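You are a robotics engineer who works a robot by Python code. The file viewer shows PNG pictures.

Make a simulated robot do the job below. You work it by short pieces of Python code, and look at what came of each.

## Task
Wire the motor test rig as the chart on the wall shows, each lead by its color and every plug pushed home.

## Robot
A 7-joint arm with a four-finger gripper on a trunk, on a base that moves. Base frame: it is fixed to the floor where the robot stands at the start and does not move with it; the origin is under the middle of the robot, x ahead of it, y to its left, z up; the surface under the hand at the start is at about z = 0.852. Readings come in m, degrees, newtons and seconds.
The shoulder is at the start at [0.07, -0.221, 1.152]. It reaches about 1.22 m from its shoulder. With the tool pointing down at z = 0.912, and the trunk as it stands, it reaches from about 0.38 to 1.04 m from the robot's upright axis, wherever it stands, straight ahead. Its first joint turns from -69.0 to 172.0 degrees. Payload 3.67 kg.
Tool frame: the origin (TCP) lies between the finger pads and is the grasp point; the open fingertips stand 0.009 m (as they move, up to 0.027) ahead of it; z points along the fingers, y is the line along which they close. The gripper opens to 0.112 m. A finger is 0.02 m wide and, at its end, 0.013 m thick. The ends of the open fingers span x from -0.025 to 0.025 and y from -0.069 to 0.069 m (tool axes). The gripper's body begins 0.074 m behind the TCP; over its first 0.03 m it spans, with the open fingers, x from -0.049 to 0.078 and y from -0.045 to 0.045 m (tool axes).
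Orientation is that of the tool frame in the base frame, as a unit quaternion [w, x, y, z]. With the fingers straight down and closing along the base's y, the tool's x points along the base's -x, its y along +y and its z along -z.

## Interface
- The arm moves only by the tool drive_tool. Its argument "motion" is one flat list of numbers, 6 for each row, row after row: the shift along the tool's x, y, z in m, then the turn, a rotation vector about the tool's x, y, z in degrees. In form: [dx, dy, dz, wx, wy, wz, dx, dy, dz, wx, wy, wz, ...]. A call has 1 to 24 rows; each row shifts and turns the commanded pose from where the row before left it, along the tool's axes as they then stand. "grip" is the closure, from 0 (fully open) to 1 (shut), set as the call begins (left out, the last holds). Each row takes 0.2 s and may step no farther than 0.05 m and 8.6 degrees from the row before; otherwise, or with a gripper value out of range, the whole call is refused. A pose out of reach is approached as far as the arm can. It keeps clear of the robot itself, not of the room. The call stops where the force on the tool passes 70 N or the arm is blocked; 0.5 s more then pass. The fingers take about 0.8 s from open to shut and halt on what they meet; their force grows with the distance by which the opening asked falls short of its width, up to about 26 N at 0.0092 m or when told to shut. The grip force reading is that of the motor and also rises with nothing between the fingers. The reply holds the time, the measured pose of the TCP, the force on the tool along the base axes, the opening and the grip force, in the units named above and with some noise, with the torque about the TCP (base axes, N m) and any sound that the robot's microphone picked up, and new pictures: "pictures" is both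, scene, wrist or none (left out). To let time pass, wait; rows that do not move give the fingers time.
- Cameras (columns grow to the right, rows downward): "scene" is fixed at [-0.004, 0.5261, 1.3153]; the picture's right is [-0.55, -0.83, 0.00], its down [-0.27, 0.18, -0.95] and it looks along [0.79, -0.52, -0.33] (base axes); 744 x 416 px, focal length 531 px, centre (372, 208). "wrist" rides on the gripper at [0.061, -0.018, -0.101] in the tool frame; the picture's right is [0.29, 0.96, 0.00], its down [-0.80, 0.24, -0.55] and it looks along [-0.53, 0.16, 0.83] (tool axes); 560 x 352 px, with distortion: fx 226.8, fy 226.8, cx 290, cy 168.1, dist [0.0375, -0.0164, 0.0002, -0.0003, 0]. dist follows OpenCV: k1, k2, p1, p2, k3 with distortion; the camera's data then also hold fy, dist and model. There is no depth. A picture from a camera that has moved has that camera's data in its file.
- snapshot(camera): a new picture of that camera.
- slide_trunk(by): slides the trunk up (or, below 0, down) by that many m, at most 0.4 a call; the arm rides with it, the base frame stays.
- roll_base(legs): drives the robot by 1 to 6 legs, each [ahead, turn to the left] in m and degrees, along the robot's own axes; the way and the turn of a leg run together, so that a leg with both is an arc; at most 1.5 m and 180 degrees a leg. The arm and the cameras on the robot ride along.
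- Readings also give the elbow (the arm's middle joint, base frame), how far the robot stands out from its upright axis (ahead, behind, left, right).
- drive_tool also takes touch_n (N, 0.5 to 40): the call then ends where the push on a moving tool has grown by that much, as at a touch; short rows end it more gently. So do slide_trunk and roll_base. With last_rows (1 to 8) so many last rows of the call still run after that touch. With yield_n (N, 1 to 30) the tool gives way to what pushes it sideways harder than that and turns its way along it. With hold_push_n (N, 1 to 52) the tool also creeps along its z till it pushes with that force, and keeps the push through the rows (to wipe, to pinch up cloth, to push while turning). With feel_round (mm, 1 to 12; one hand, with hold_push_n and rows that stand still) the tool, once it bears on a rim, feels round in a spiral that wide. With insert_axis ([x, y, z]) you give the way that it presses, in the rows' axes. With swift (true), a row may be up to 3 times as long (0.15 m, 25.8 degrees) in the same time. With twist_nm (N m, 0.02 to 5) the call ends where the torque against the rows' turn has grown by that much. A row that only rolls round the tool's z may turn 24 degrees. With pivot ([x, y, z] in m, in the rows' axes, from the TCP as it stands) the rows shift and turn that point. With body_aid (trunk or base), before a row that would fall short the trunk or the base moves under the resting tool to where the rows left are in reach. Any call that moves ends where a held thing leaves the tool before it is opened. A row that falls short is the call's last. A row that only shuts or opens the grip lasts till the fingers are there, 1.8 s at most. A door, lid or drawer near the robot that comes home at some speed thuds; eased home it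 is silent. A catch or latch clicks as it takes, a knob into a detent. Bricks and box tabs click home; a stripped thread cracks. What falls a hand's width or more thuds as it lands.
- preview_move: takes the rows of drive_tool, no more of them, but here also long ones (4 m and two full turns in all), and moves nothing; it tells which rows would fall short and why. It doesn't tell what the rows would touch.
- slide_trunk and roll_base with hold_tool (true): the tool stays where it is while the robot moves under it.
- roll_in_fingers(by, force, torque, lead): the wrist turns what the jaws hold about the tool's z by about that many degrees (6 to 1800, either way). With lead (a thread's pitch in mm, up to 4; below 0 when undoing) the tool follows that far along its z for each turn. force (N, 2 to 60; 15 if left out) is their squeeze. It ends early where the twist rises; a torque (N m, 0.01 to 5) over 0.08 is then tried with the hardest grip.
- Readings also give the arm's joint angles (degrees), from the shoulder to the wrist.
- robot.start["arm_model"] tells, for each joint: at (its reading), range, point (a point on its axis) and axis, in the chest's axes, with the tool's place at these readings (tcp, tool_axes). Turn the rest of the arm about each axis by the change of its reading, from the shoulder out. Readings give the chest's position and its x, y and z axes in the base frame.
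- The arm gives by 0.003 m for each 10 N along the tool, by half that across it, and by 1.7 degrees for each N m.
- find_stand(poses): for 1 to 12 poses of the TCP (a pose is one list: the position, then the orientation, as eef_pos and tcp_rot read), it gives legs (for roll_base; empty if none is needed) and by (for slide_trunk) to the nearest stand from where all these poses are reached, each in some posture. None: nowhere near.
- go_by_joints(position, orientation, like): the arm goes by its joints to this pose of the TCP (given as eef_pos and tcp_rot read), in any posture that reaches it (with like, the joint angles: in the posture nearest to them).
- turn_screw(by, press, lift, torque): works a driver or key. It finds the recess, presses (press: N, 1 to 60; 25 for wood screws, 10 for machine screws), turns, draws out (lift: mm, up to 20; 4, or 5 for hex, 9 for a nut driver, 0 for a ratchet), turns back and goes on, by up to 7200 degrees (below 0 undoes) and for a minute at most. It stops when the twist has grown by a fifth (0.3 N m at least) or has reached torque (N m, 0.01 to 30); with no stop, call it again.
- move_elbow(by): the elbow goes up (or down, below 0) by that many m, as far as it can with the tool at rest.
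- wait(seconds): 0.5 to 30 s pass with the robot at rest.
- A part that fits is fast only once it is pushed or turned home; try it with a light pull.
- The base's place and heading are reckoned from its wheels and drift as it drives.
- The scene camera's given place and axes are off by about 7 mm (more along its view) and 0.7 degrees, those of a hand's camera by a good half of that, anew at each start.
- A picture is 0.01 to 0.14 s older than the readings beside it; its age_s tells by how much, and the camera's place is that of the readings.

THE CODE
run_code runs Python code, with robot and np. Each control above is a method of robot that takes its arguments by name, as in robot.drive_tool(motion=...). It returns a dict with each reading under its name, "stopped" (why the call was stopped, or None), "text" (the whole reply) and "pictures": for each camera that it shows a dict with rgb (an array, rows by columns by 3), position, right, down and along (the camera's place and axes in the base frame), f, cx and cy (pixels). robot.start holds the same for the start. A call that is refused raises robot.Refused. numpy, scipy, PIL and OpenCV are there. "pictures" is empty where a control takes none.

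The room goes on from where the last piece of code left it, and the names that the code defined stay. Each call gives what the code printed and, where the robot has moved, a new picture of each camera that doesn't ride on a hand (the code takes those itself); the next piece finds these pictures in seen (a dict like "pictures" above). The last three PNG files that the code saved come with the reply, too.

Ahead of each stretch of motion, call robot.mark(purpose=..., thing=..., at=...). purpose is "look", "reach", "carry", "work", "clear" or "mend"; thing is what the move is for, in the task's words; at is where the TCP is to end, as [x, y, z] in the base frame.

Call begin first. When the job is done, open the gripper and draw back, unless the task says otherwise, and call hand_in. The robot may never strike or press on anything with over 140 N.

Request:
begin()

```text
The code runs in /workdir/runs/start0.
time_s: 0.0
eef_pos: [0.6346, -0.0474, 1.2276]
tcp_rot: [0.001, 0.0, 1.0, 0.0]
ft_force: [-0.4, 0.9, -0.3]
wrist_torque: [0.0, -0.02, -0.04]
finger_gap: 0.1118
grasp_force: 0.0
joint angles: [165.4, 2.3, 22.1, 106.0, -8.6, -61.4, 25.1]
elbow: [0.236, -0.2298, 1.6445]
trunk travel left (down, up): [-0.6, 0.24]
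robot x, y, heading: [-0.0024, -0.0016, 0.2]
stands out: [0.699, 0.28, 0.3, 0.305]
chest position: [-0.0007, 0.0006, 1.1521]
chest axes: [[1.0, 0.0, -0.0001], [0.0, 1.0, 0.0002], [0.0001, -0.0002, 1.0]]
at 0 s; pictures: scene
```

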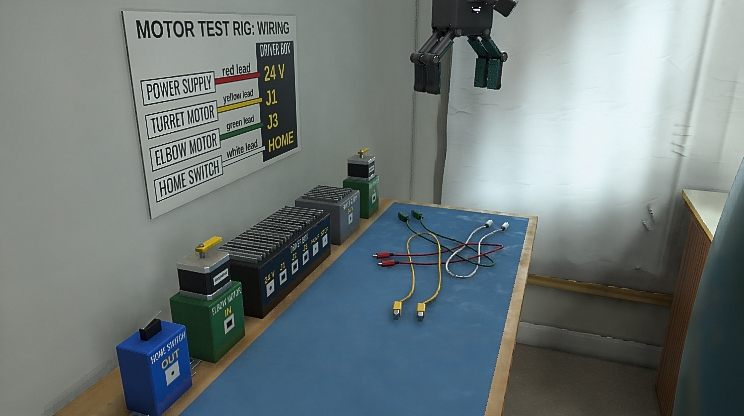

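```python
import numpy as np, cv2
from PIL import Image
print(robot.start.keys())
print(robot.start['arm_model'])
s=robot.snapshot(camera='scene'); w=robot.snapshot(camera='wrist')
print(s['text']); print(w['text'])
S=s['pictures']['scene']; W=w['pictures']['wrist']
print({k:v for k,v in S.items() if k!='rgb'}); print({k:v for k,v in W.items() if k!='rgb'})
Image.fromarray(S['rgb']).resize((1860,1040),Image.LANCZOS).save('s.png')
Image.fromarray(W['rgb']).resize((1680,1056),Image.LANCZOS).save('w.png')
```

```text
dict_keys(['stopped', 'text', 'time_s', 'eef_pos', 'tcp_rot', 'ft_force', 'wrist_torque', 'finger_gap', 'grasp_force', 'joint angles', 'elbow', 'trunk travel left (down, up)', 'robot x, y, heading', 'stands out', 'chest position', 'chest axes', 'pictures', 'arm_model'])
{'at': [165.36, 2.27, 22.09, 105.99, -8.58, -61.41, 25.1], 'range': [[-66.0, 170.0], [-23.0, 147.0], [-147.0, 147.0], [2.0, 144.0], [-164.0, 164.0], [-115.0, 115.0], [-172.0, 172.0]], 'point': [[0.0698, -0.1359, 0.0001], [0.0698, -0.2212, 0.0001], [0.1092, -0.2274, 0.151], [0.2341, -0.228, 0.4948], [0.3742, -0.1685, 0.4532], [0.634, -0.047, 0.2973], [0.6341, -0.047, 0.2423]], 'axis': [[0.0, -1.0, 0.0002], [0.9675, -0.0001, -0.2527], [0.2525, -0.0395, 0.9668], [-0.3546, 0.9259, 0.1304], [0.7959, 0.372, -0.4776], [0.4238, -0.9058, 0.0007], [0.0012, -0.0002, -1.0]], 'slides': [False, False, False, False, False, False, False], 'tcp': [0.6343, -0.0471, 0.0758], 'tool_axes': [[-1.0, 0.0004, -0.0012], [0.0004, 1.0, -0.0002], [0.0012, -0.0002, -1.0]]}
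taken
taken
{'position': array([-0.004 ,  0.5261,  1.3153]), 'right': array([-0.5521, -0.8338,  0.    ]), 'down': array([-0.2717,  0.1799, -0.9454]), 'along': array([ 0.7882, -0.522 , -0.3259]), 'f': 530.8, 'cx': 372.0, 'cy': 208.0, 'age_s': 0.045}
{'position': array([ 0.5739, -0.0653,  1.3281]), 'right': array([-2.877e-01,  9.577e-01, -3.000e-04]), 'down': array([0.7964, 0.2393, 0.5554]), 'along': array([ 0.532 ,  0.1595, -0.8316]), 'f': 226.8, 'cx': 290.0, 'cy': 168.1, 'fy': 226.8, 'dist': array([ 0.0375, -0.0164,  0.0002, -0.0003,  0.    ]), 'model': 'radial', 'age_s': 0.013}
at 0 s; pictures: s.png, w.png
```

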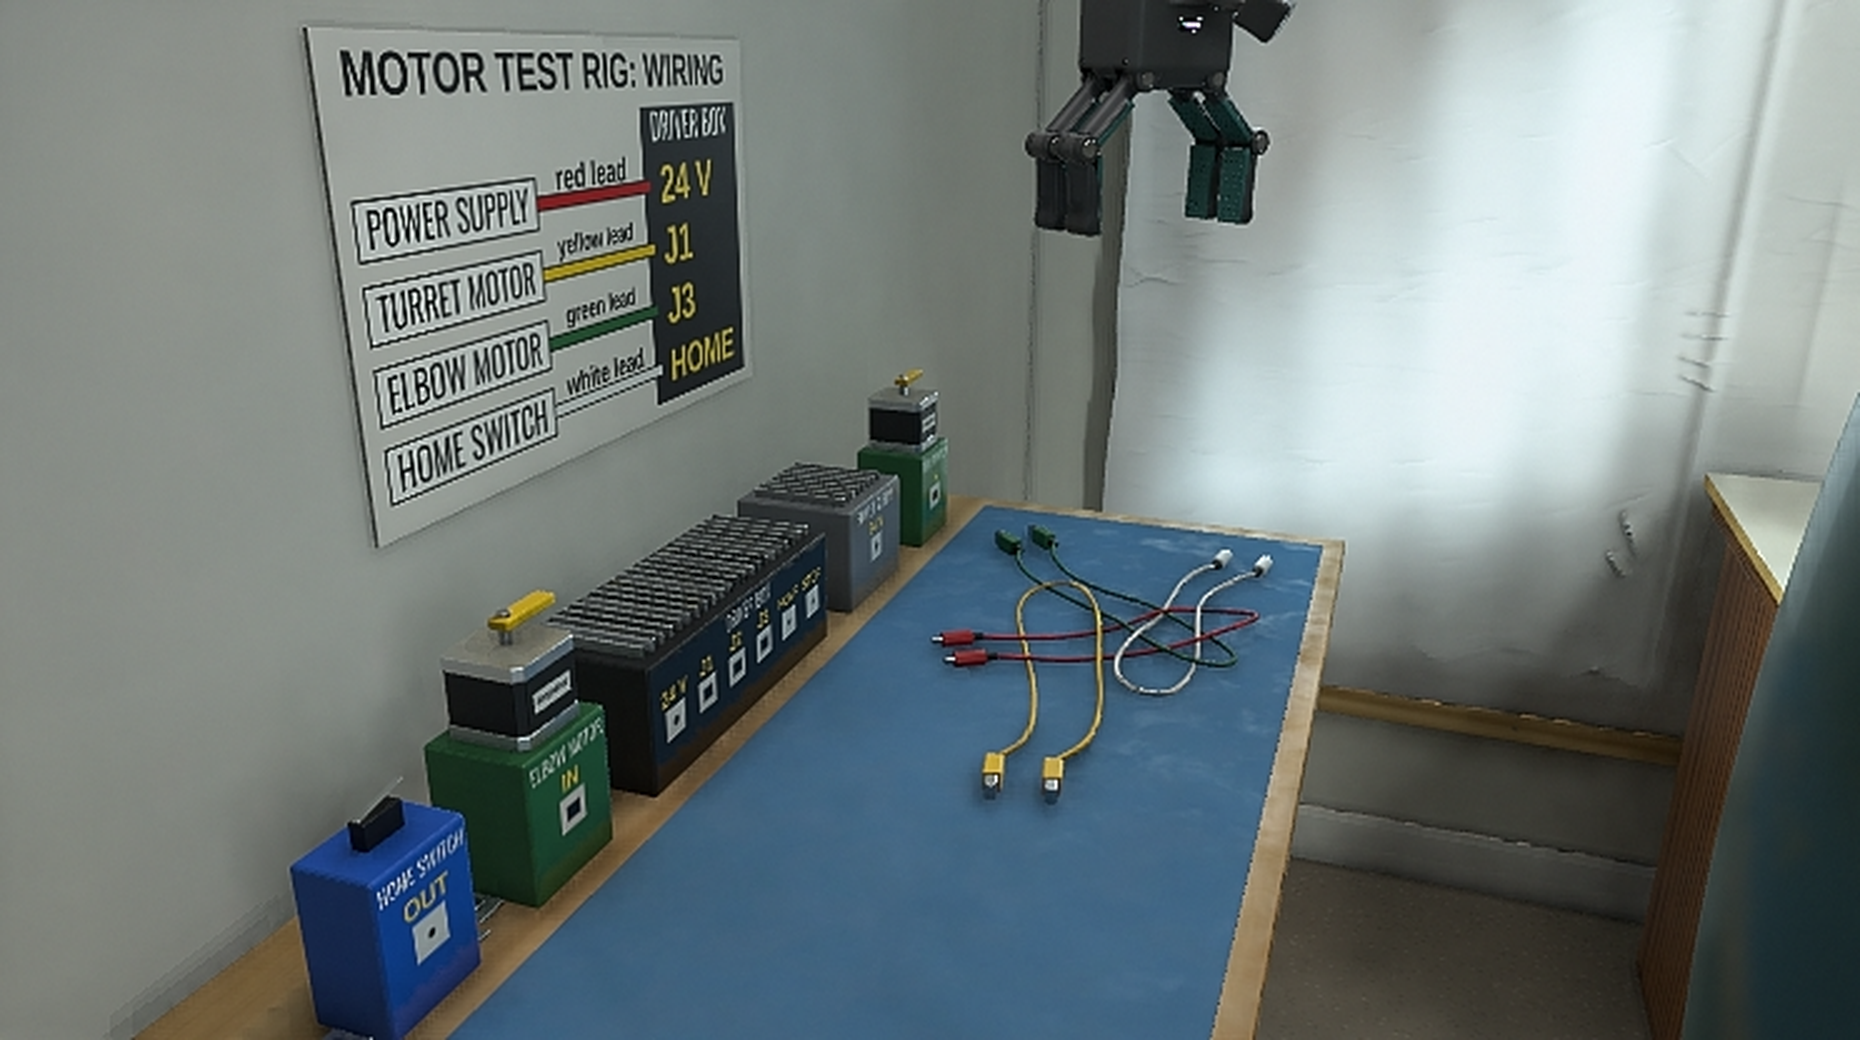

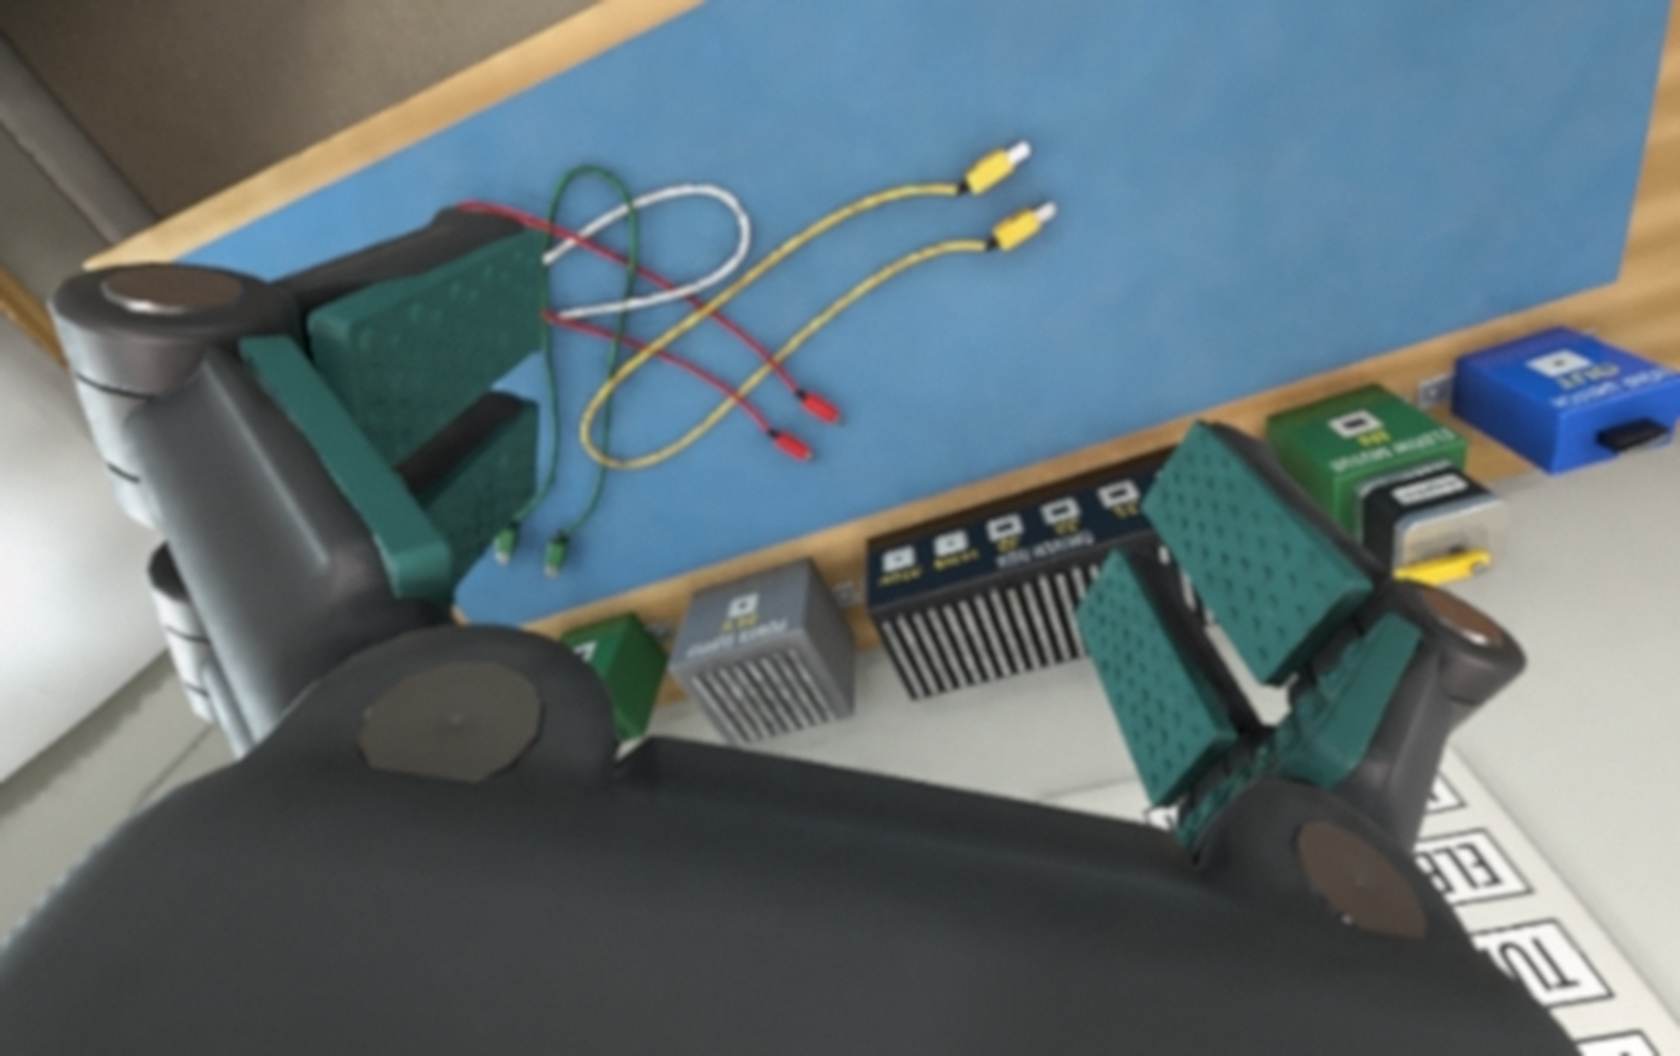

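```python
from scipy.spatial.transform import Rotation as Rot
def ray(P,u,v):
    if 'dist' in P:
        K=np.array([[P['f'],0,P['cx']],[0,P['fy'],P['cy']],[0,0,1]])
        x,y=cv2.undistortPoints(np.array([[[u,v]]],float),K,np.array(P['dist'],float))[0,0]
    else:
        x=(u-P['cx'])/P['f']; y=(v-P['cy'])/P['f']
    d=x*np.array(P['right'])+y*np.array(P['down'])+np.array(P['along'])
    return np.array(P['position']),d/np.linalg.norm(d)
def onz(P,u,v,z):
    o,d=ray(P,u,v); return o+d*(z-o[2])/d[2]
def onx(P,u,v,x):
    o,d=ray(P,u,v); return o+d*(x-o[0])/d[0]
def proj(P,X):
    X=np.atleast_2d(X)-np.array(P['position'])
    c=np.stack([X@P['right'],X@P['down'],X@P['along']],1)
    x=c[:,0]/c[:,2]; y=c[:,1]/c[:,2]
    if 'dist' in P:
        k1,k2,p1,p2,k3=P['dist']; r2=x*x+y*y; g=1+k1*r2+k2*r2**2+k3*r2**3
        x,y=x*g+2*p1*x*y+p2*(r2+2*x*x), y*g+p1*(r2+2*y*y)+2*p2*x*y
    return np.stack([P['cx']+P['f']*x,P['cy']+P.get('fy',P['f'])*y],1)
def tri(obs):
    A=np.zeros((3,3));b=np.zeros(3);rs=[]
    for P,u,v in obs:
        o,d=ray(P,u,v); M=np.eye(3)-np.outer(d,d); A+=M;b+=M@o; rs.append((o,M))
    X=np.linalg.solve(A,b)
    return X,[round(np.linalg.norm(M@(X-o))*1000,1) for o,M in rs]
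np.set_printoptions(precision=4,suppress=True,linewidth=150)
def s_(x,y): return (S,(x+.5)/2.5-.5,(y+.5)/2.5-.5)
def w_(x,y): return (W,(x+.5)/3-.5,(y+.5)/3-.5)
pts={'home_sw':((431,933),(1559,362)),'elbow':((573,808),(1356,424)),'J1':((708,692),(1119,494)),'J2':((737,667),(1060,511)),'J3':((764,644),(1004,528)),'HOME':((789,623),(950,544)),'STOP':((813,602),(898,560)),'ps':((876,547),(743,605)),
'y1':((1052,772),(988,172)),'y2':((993,768),(1016,228)),'r1':((970,658),(820,407)),'r2':((958,637),(792,446)),'g1':((1007,543),(557,553)),'g2':((1042,537),(507,541))}
for k,(a,b) in pts.items():
    print(k,*tri([s_(*a),w_(*b)]), onz(*s_(*a),0.86), onz(*w_(*b),0.86))
def crop(P,x0,y0,x1,y1,sc,name):
    Image.fromarray(P['rgb'][y0:y1,x0:x1]).resize(((x1-x0)*sc,(y1-y0)*sc),Image.BICUBIC).save(name)
def avg(cam,n=8):
    ps=[robot.snapshot(camera=cam)['pictures'][cam] for i in range(n)]
    P=dict(ps[-1]); P['rgb']=np.mean([p['rgb'].astype(float) for p in ps],0).round().astype(np.uint8)
    for k in ['position','right','down','along']: P[k]=np.mean([p[k] for p in ps],0)
    return P
S=avg('scene'); W=avg('wrist')
crop(S,360,195,540,335,9,'a.png'); crop(S,230,140,400,320,8,'b.png'); crop(W,140,30,370,210,7,'c.png')
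```

```text
home_sw [0.6126 0.4221 0.8945] [np.float64(1.7), np.float64(1.7)] [0.666  0.4143 0.86  ] [0.6146 0.4585 0.86  ]
elbow [0.6878 0.3222 0.8967] [np.float64(0.7), np.float64(0.7)] [0.7497 0.3045 0.86  ] [0.697  0.3544 0.86  ]
J1 [0.7855 0.1916 0.8978] [np.float64(0.6), np.float64(0.6)] [0.8558 0.1614 0.86  ] [0.8046 0.2148 0.86  ]
J2 [0.8123 0.1564 0.8974] [np.float64(0.7), np.float64(0.7)] [0.884  0.1234 0.86  ] [0.8336 0.1763 0.86  ]
J3 [0.8389 0.1215 0.8974] [np.float64(1.2), np.float64(1.2)] [0.912  0.0853 0.86  ] [0.8631 0.1387 0.86  ]
HOME [0.8653 0.0866 0.8972] [np.float64(1.6), np.float64(1.6)] [0.9394 0.0476 0.86  ] [0.8921 0.101  0.86  ]
STOP [0.8908 0.0514 0.8986] [np.float64(2.1), np.float64(2.1)] [0.9695 0.0077 0.86  ] [0.9216 0.0636 0.86  ]
ps [ 0.9724 -0.0583  0.8996] [np.float64(2.4), np.float64(2.4)] [ 1.0604 -0.1134  0.86  ] [ 1.0121 -0.0561  0.86  ]
y1 [0.6133 0.0208 0.8624] [np.float64(1.7), np.float64(1.7)] [0.6149 0.0174 0.86  ] [0.6147 0.0225 0.86  ]
y2 [0.6387 0.0509 0.8627] [np.float64(1.0), np.float64(1.0)] [0.6414 0.0476 0.86  ] [0.6398 0.0523 0.86  ]
r1 [ 0.7966 -0.0396  0.861 ] [np.float64(2.4), np.float64(2.4)] [ 0.7953 -0.0414  0.86  ] [ 0.7991 -0.038   0.86  ]
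r2 [ 0.8335 -0.0527  0.863 ] [np.float64(3.0), np.float64(3.0)] [ 0.8349 -0.0569  0.86  ] [ 0.8378 -0.0506  0.86  ]
g1 [ 0.9904 -0.22    0.8655] [np.float64(3.1), np.float64(3.1)] [ 0.9977 -0.2291  0.86  ] [ 0.9985 -0.2202  0.86  ]
g2 [ 0.9888 -0.2613  0.8645] [np.float64(4.4), np.float64(4.4)] [ 0.9924 -0.2695  0.86  ] [ 0.9972 -0.2609  0.86  ]
at 0 s; pictures: a.png, b.png, c.png
```

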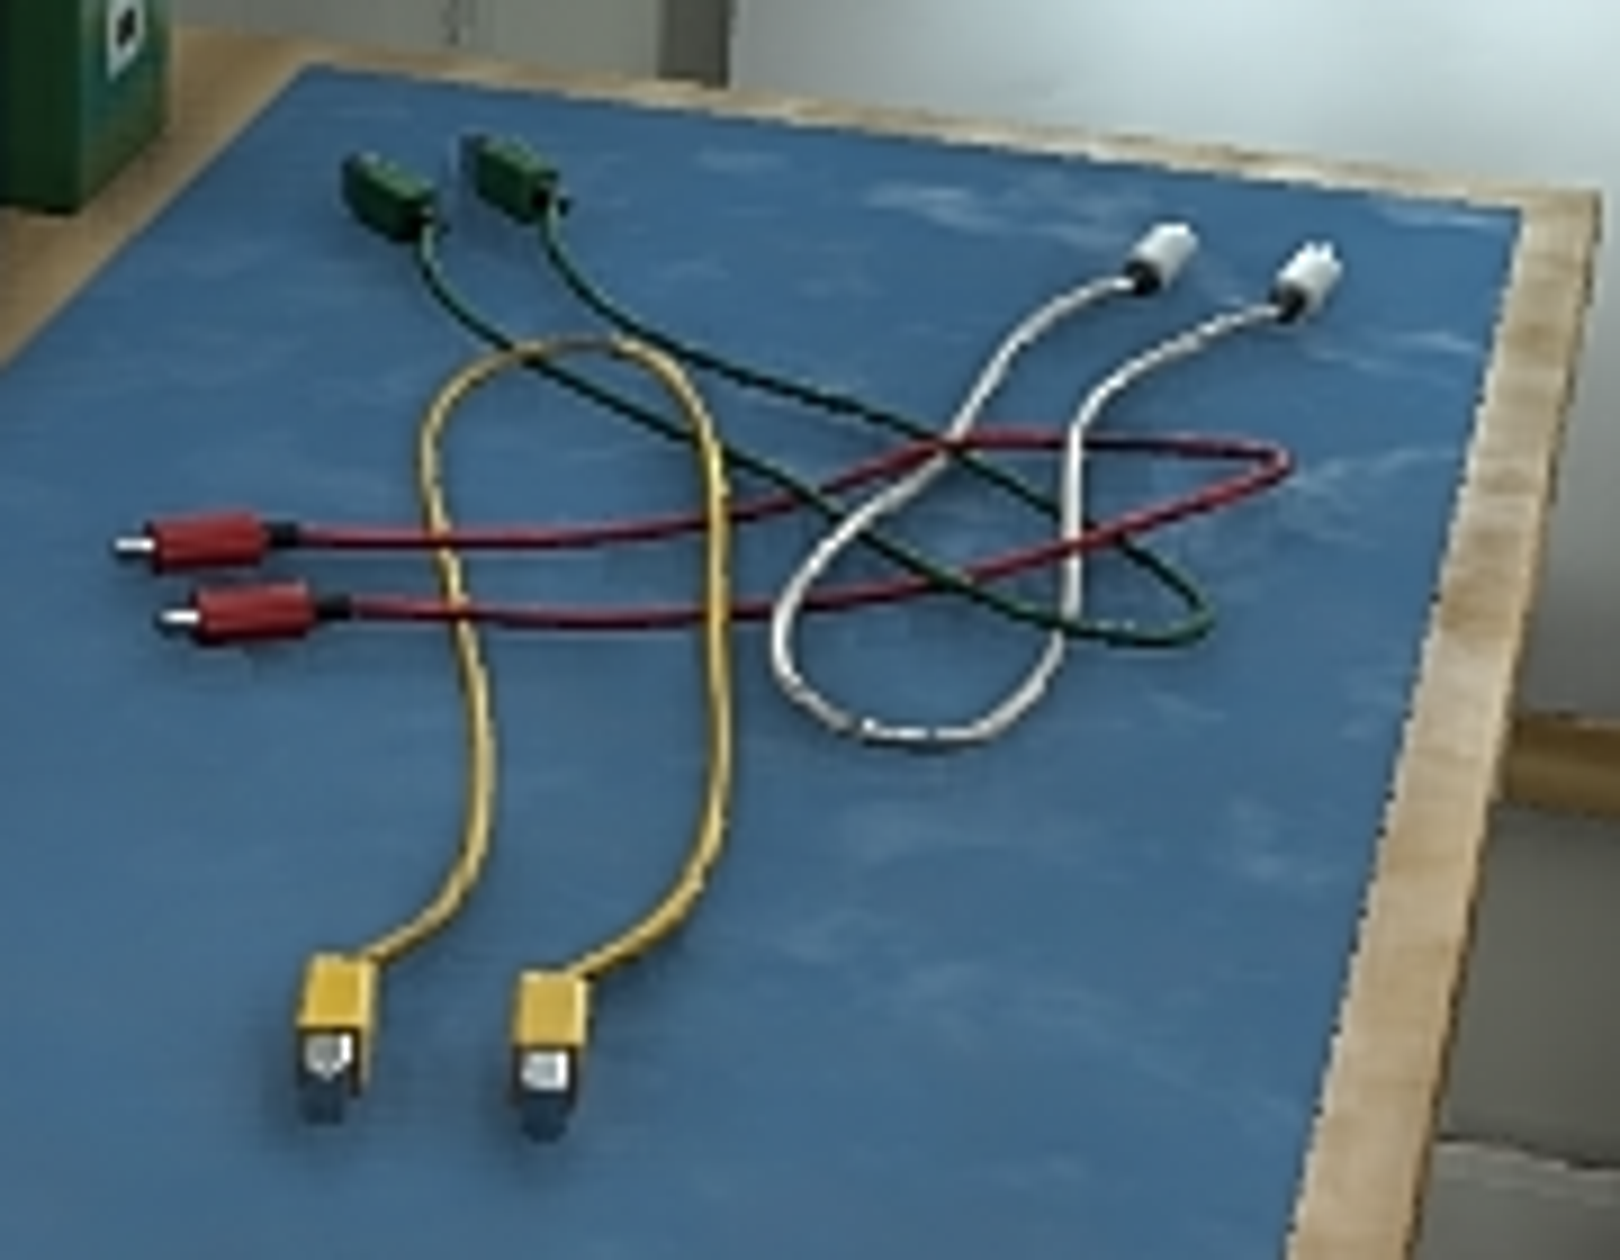

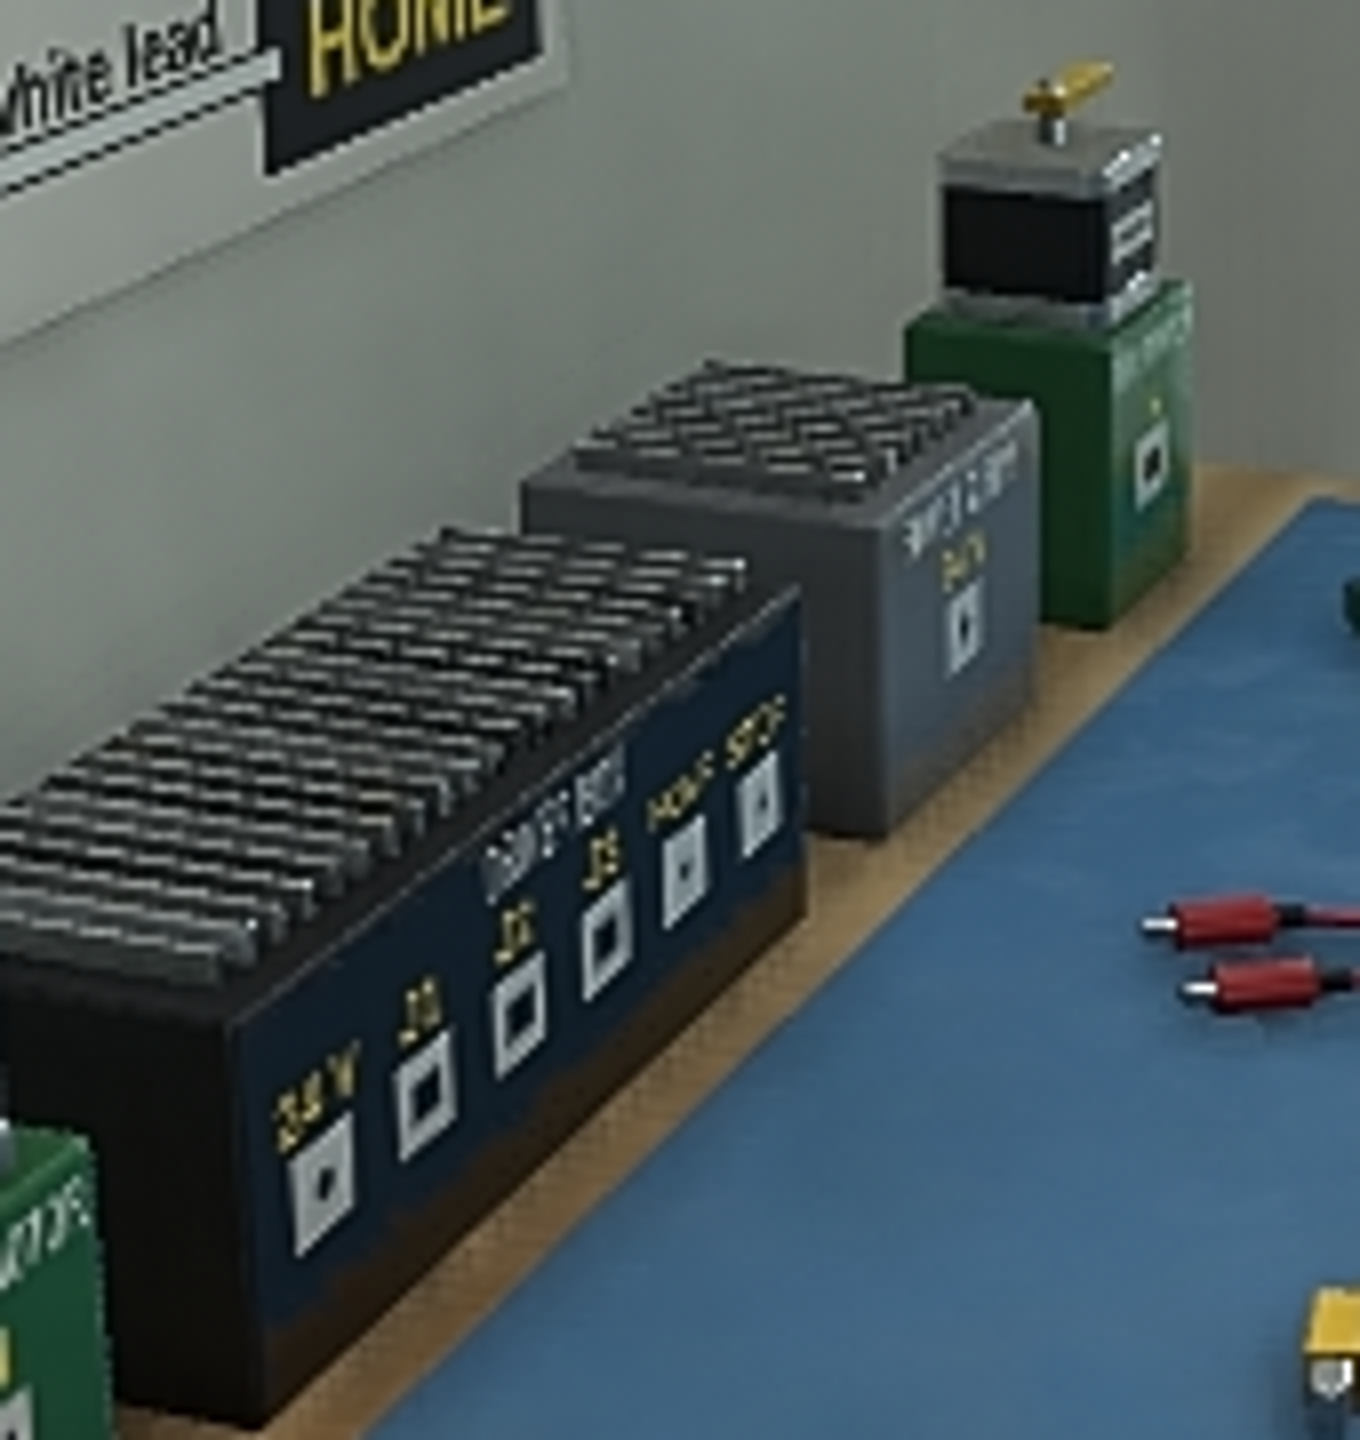

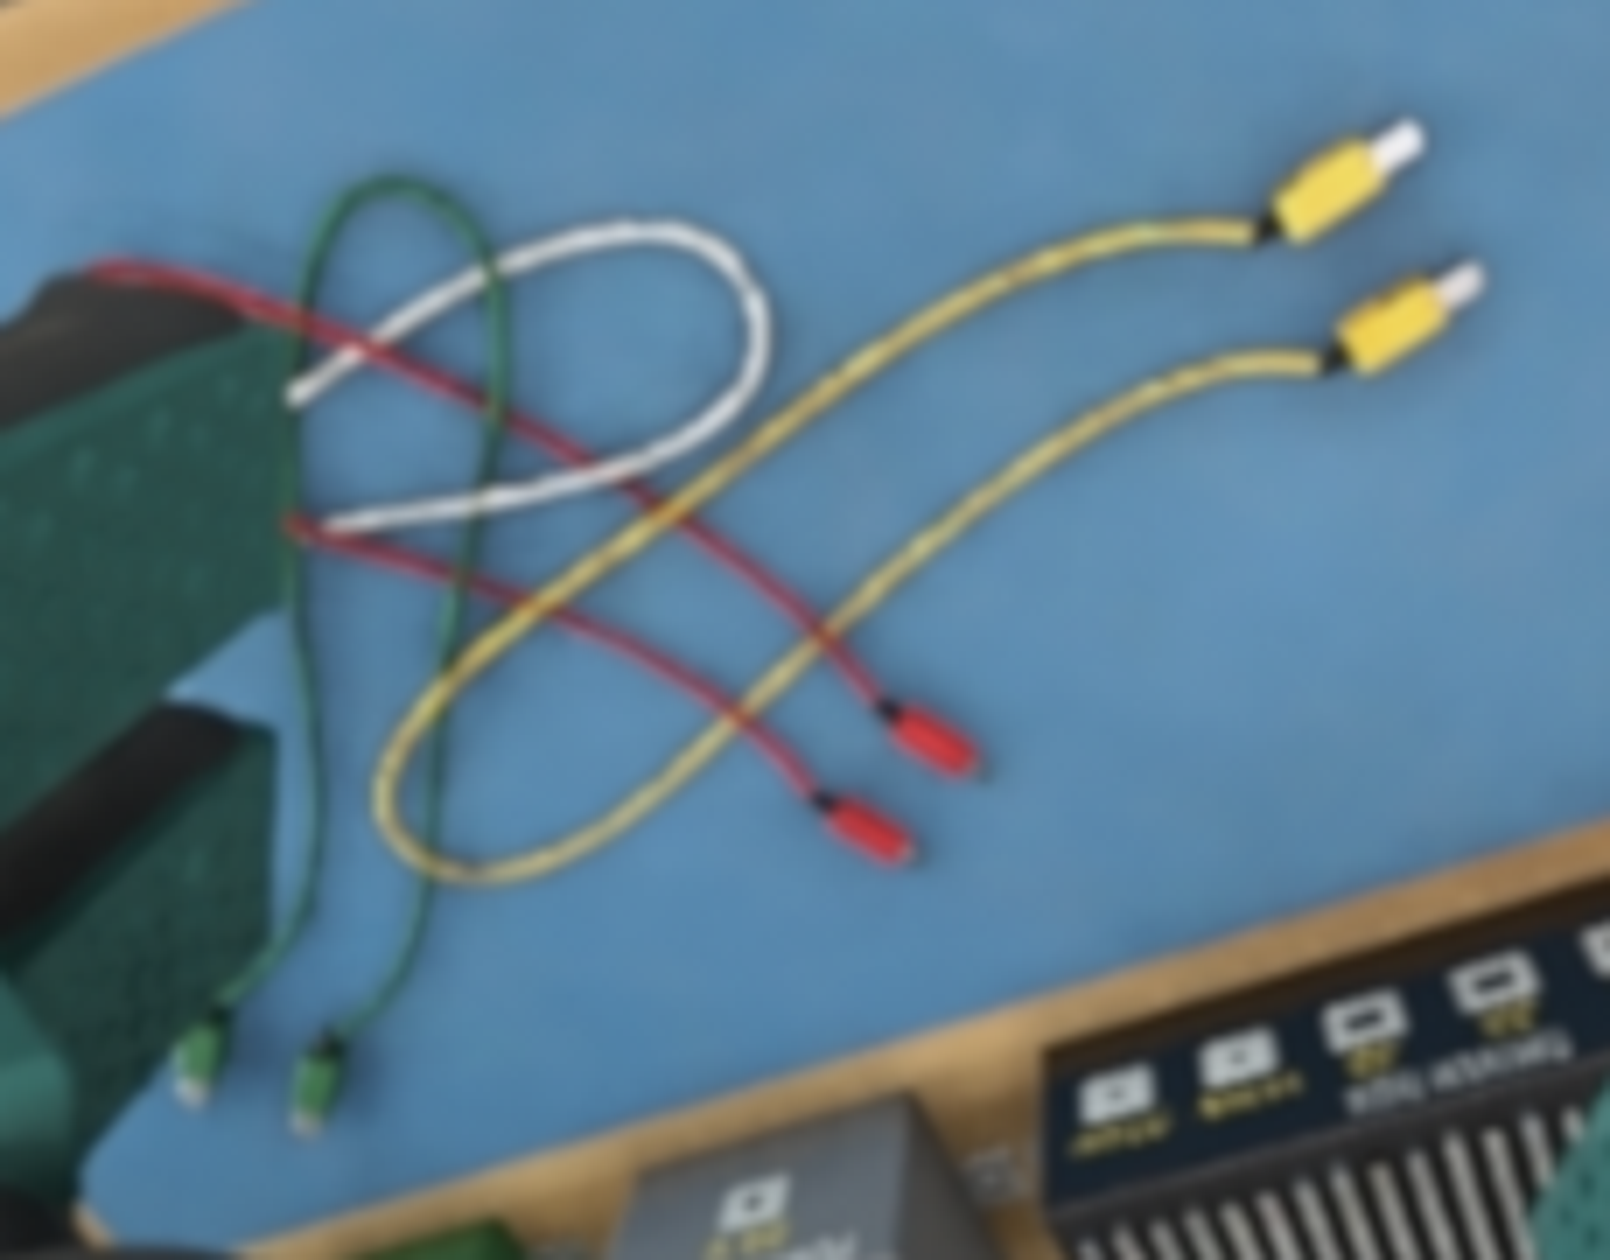

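```python
ang=np.radians(36.85)
Nn=np.array([np.cos(ang),np.sin(ang),0]); Ll=np.array([-np.sin(ang),np.cos(ang),0]); Zz=np.array([0,0,1.])
RB=np.stack([Nn,Ll,Zz],1)   # rig -> base
def toB(p): return np.asarray(p,float)@RB.T
def toR(p): return np.asarray(p,float)@RB
def sample(P,X):
    sh=X.shape[:2]; uv=proj(P,X.reshape(-1,3)).astype(np.float32).reshape(*sh,2)
    im=cv2.remap(P['rgb'],uv[...,0],uv[...,1],cv2.INTER_CUBIC)
    dep=((X-P['position'])@P['along'])
    im[dep<0.25*np.linalg.norm(X-P['position'],axis=2)]=0
    return im
def top(P,n0,n1,l0,l1,z,res,grid=0.05):
    ls=np.arange(l1,l0,-res); ns=np.arange(n1,n0,-res)
    Lg,Ng=np.meshgrid(ls,ns); X=toB(np.stack([Ng,Lg,np.full_like(Ng,z)],-1))
    im=sample(P,X).copy()
    if grid:
        for l in np.arange(np.ceil(l0/grid)*grid,l1,grid):
            c=int(round((l1-l)/res)); cv2.line(im,(c,0),(c,12),(255,255,0),1); cv2.putText(im,'%.3f'%l,(c-20,26),0,0.45,(255,255,0),1)
            for n in np.arange(np.ceil(n0/grid)*grid,n1,grid):
                r=int(round((n1-n)/res)); cv2.circle(im,(c,r),1,(0,0,0),-1)
        for n in np.arange(np.ceil(n0/grid)*grid,n1,grid):
            r=int(round((n1-n)/res)); cv2.line(im,(0,r),(12,r),(255,255,0),1); cv2.putText(im,'%.3f'%n,(14,r+4),0,0.45,(255,255,0),1)
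    return im
def front(P,l0,l1,z0,z1,n,res,grid=0.02):
    ls=np.arange(l1,l0,-res); zs=np.arange(z1,z0,-res)
    Lg,Zg=np.meshgrid(ls,zs); X=toB(np.stack([np.full_like(Lg,n),Lg,Zg],-1))
    im=sample(P,X).copy()
    if grid:
        for l in np.arange(np.ceil(l0/grid)*grid,l1,grid):
            c=int(round((l1-l)/res)); cv2.line(im,(c,0),(c,12),(255,0,255),1); cv2.putText(im,'%.3f'%l,(c-20,26),0,0.4,(255,0,255),1)
        for z in np.arange(np.ceil(z0/grid)*grid,z1,grid):
            r=int(round((z1-z)/res)); cv2.line(im,(0,r),(12,r),(255,0,255),1); cv2.putText(im,'%.3f'%z,(14,r+4),0,0.4,(255,0,255),1)
    return im
def save(im,name): Image.fromarray(im).save(name)
save(top(S,0.30,0.80,-0.92,-0.02,0.857,0.0005),'a.png')
save(top(W,0.30,0.80,-0.92,-0.02,0.857,0.0005),'b.png')
save(np.vstack([front(S,-0.85,0.03,0.84,1.03,0.743,0.0005,0.04),front(W,-0.85,0.03,0.84,1.03,0.743,0.0005,0.04)]),'c.png')
S0,W0=S,W
```

```text
at 0 s; pictures: a.png, b.png, c.png
```

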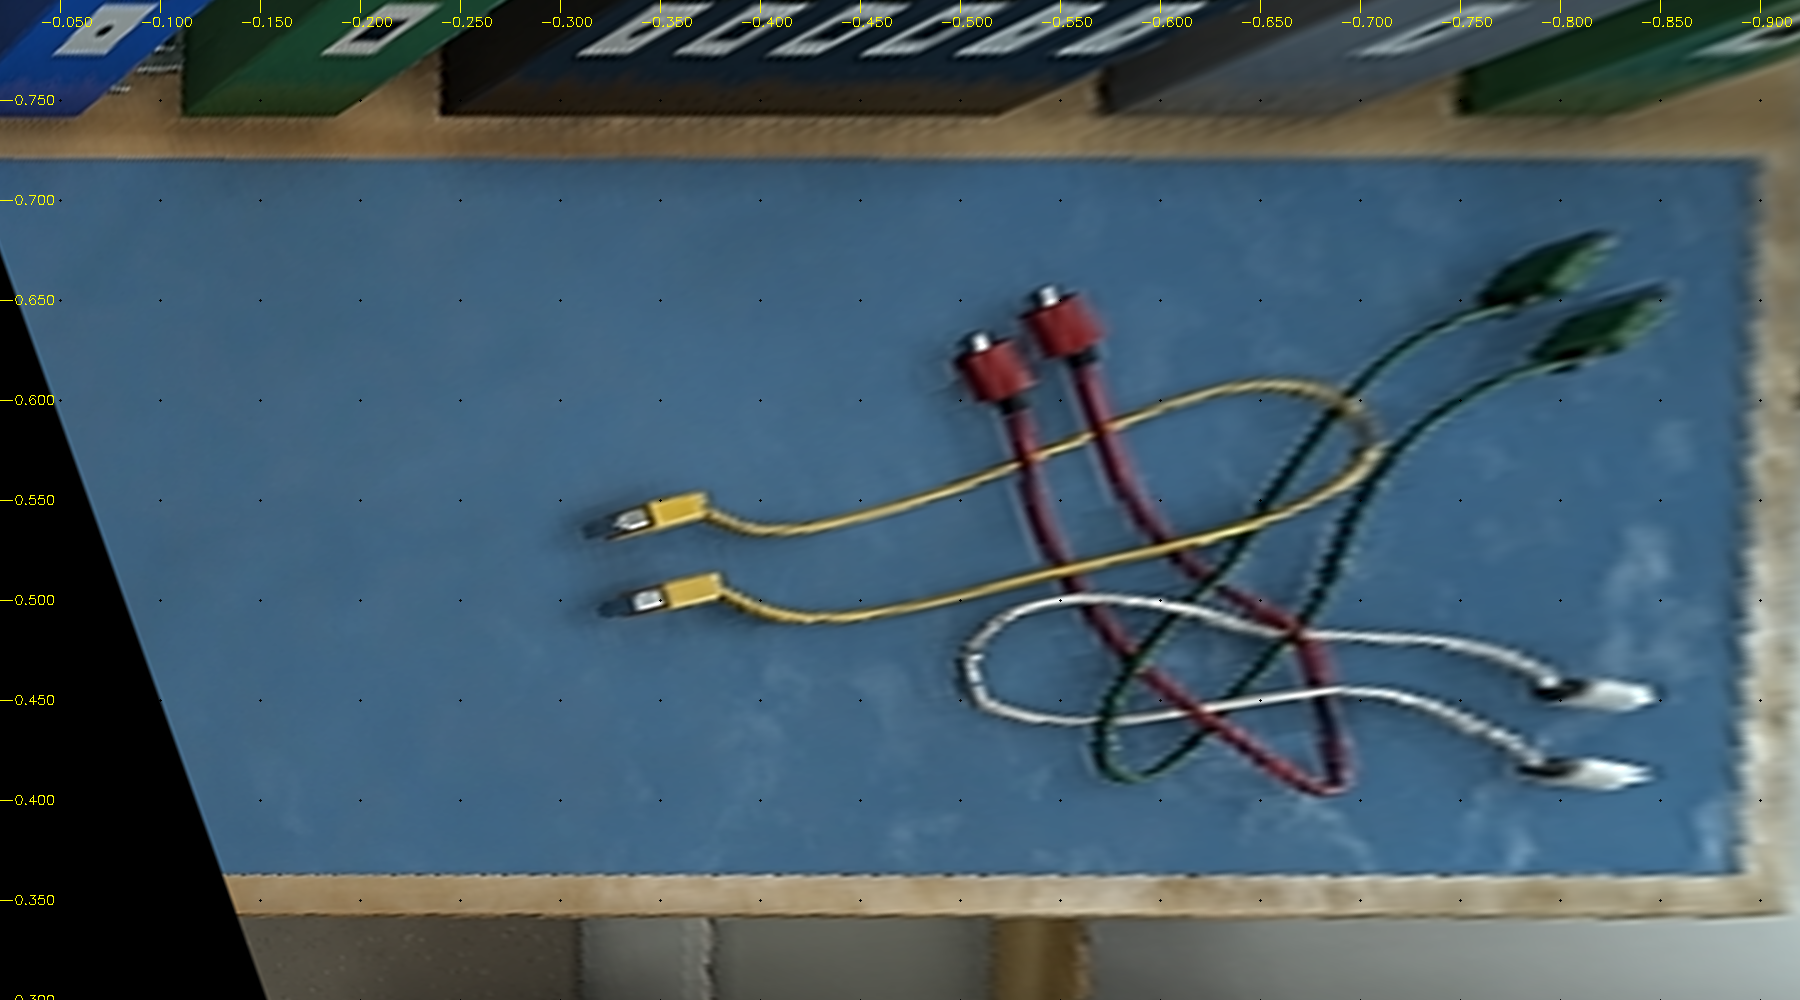

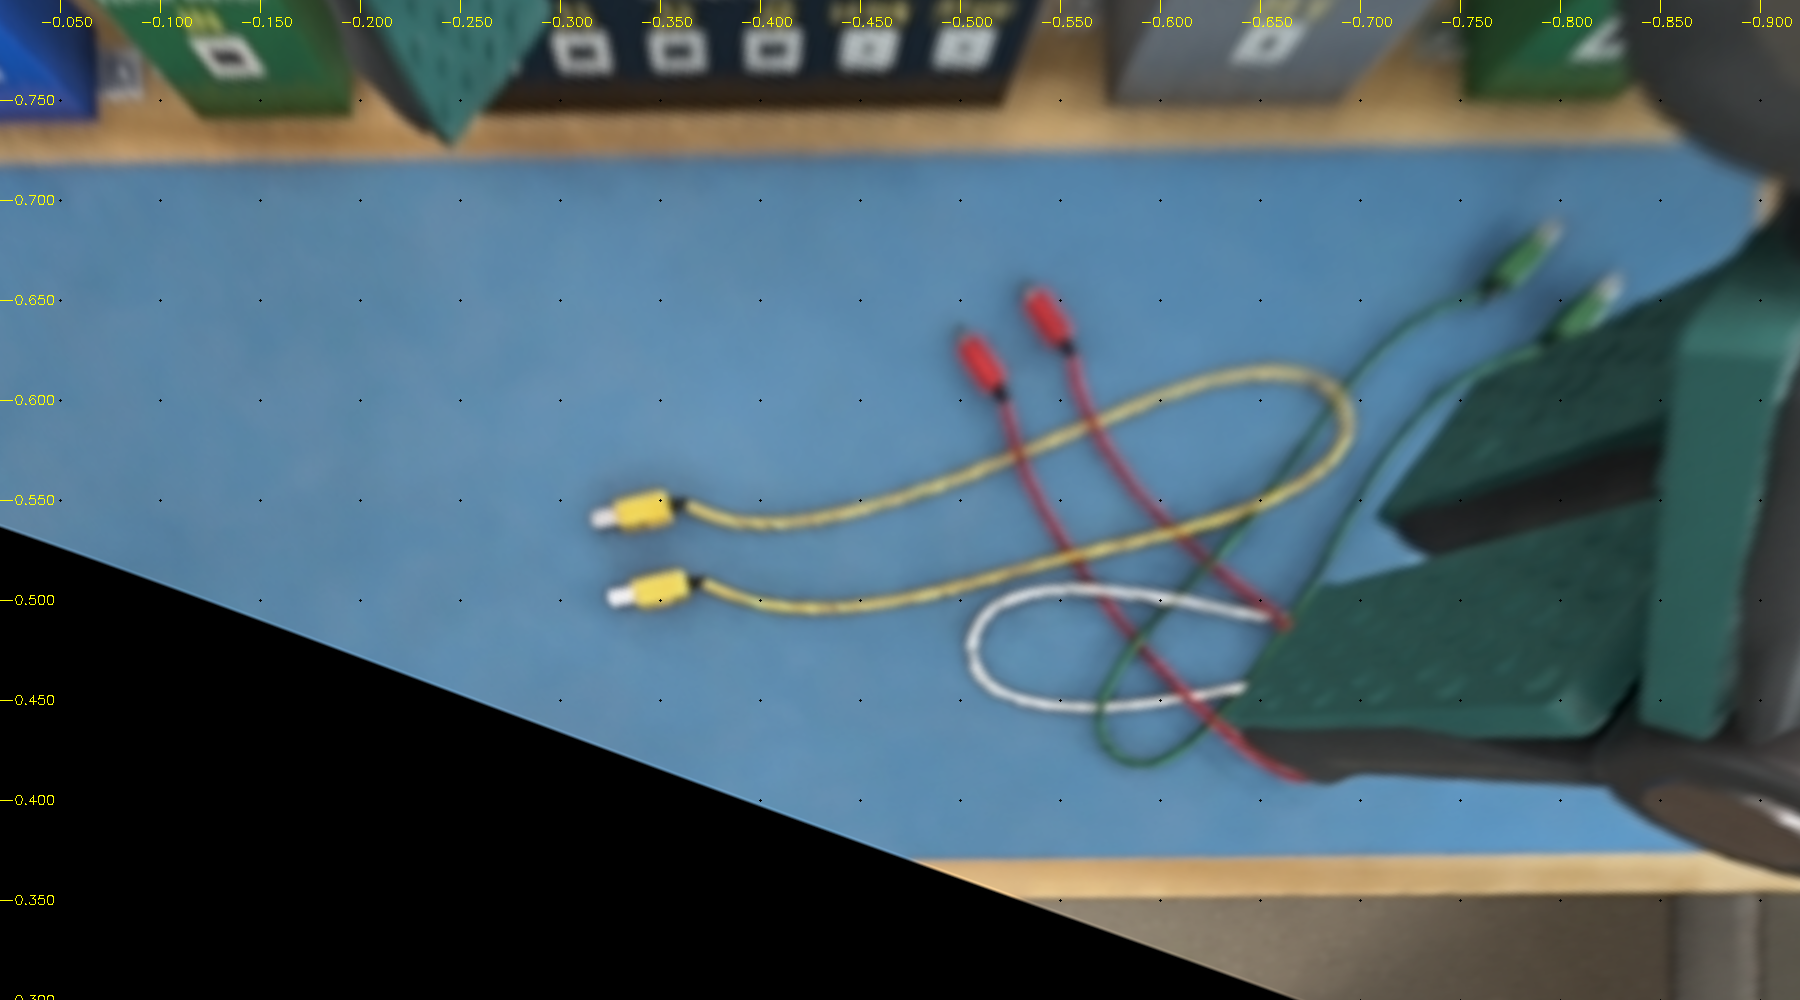

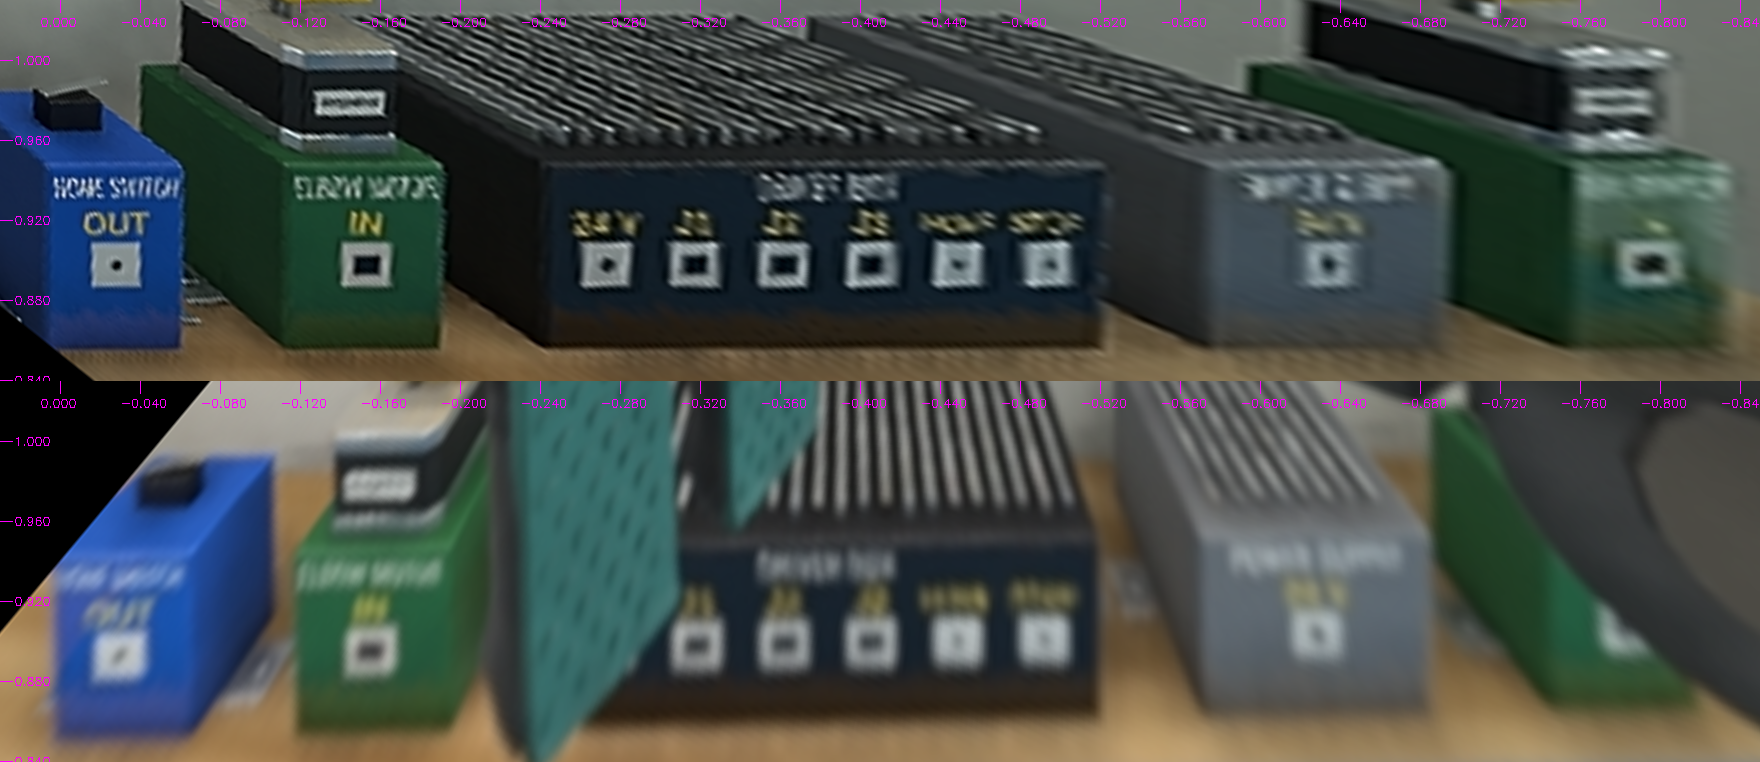

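```python
from scipy.spatial.transform import Slerp
def Rtool(psi,th=0,roll=0):
    p,t=np.radians([psi,th]); d=toB([np.cos(p),np.sin(p),0])
    z=-Zz*np.cos(t)+d*np.sin(t); x=-(d*np.cos(t)+Zz*np.sin(t)); y=np.cross(z,x)
    return Rot.from_rotvec(d*np.radians(roll)).as_matrix()@np.stack([x,y,z],1)
def q_of(R): q=Rot.from_matrix(R).as_quat(); return [q[3],q[0],q[1],q[2]]
def R_of(q): return Rot.from_quat([q[1],q[2],q[3],q[0]]).as_matrix()
def pose(r): return np.array(r['eef_pos'],float),R_of(r['tcp_rot'])
def angs(R):
    d=toR(-R[:,0]); y=toR(R[:,1])
    return np.degrees(np.arctan2(-y[0],y[1])),np.degrees(np.arcsin(d[2])),np.degrees(np.arcsin(y[2]))
CMD=[np.array(robot.start['eef_pos'],float),R_of(robot.start['tcp_rot'])]
def rows_from(poses,start=None):
    p,R=start if start is not None else CMD; out=[]
    for p2,R2 in poses:
        out+=list(R.T@(p2-p))+list(Rot.from_matrix(R.T@R2).as_rotvec(degrees=True)); p,R=p2,R2
    return [float(round(v,6)) for v in out]
def P_(n,l,z,psi,th=0): return list(map(float,toB([n,l,z])))+list(map(float,q_of(Rtool(psi,th))))
tests={'y2':P_(.546,-.36,.88,100),'J1':P_(.712,-.317,.917,0),'tur':P_(.71,-.79,.92,0,8),'g1':P_(.657,-.767,.88,-45,8),'g2':P_(.63,-.80,.88,-45),'w1':P_(.455,-.79,.88,-90),'w2':P_(.415,-.79,.88,-90),'hs':P_(.712,-.028,.917,0),'el':P_(.71,-.153,.92,0,8),'ps':P_(.712,-.632,.917,0)}
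print(robot.find_stand(poses=list(tests.values()))['text'])
for k,v in tests.items():
    r=robot.preview_move(motion=rows_from([(np.array(v[:3]),R_of(v[3:]))])); print(k,r['text'])
print(r.keys())
print(toR(CMD[0]),angs(CMD[1]))
```

```text
legs: [[0.0, 26.6], [0.1677, 0.0], [0.0, -26.6]]
by: 0.0
y2 every row is in reach
J1 every row is in reach
tur every row is in reach
g1 every row is in reach
g2 every row is in reach
w1 every row is in reach
w2 every row is in reach
hs every row is in reach
el every row is in reach
ps every row is in reach
dict_keys(['stopped', 'text', 'every row is in reach', 'pictures'])
[ 0.4794 -0.4185  1.2276] (np.float64(-36.85), np.float64(0.11459152082900122), np.float64(0.0))
at 0 s; pictures: scene
```

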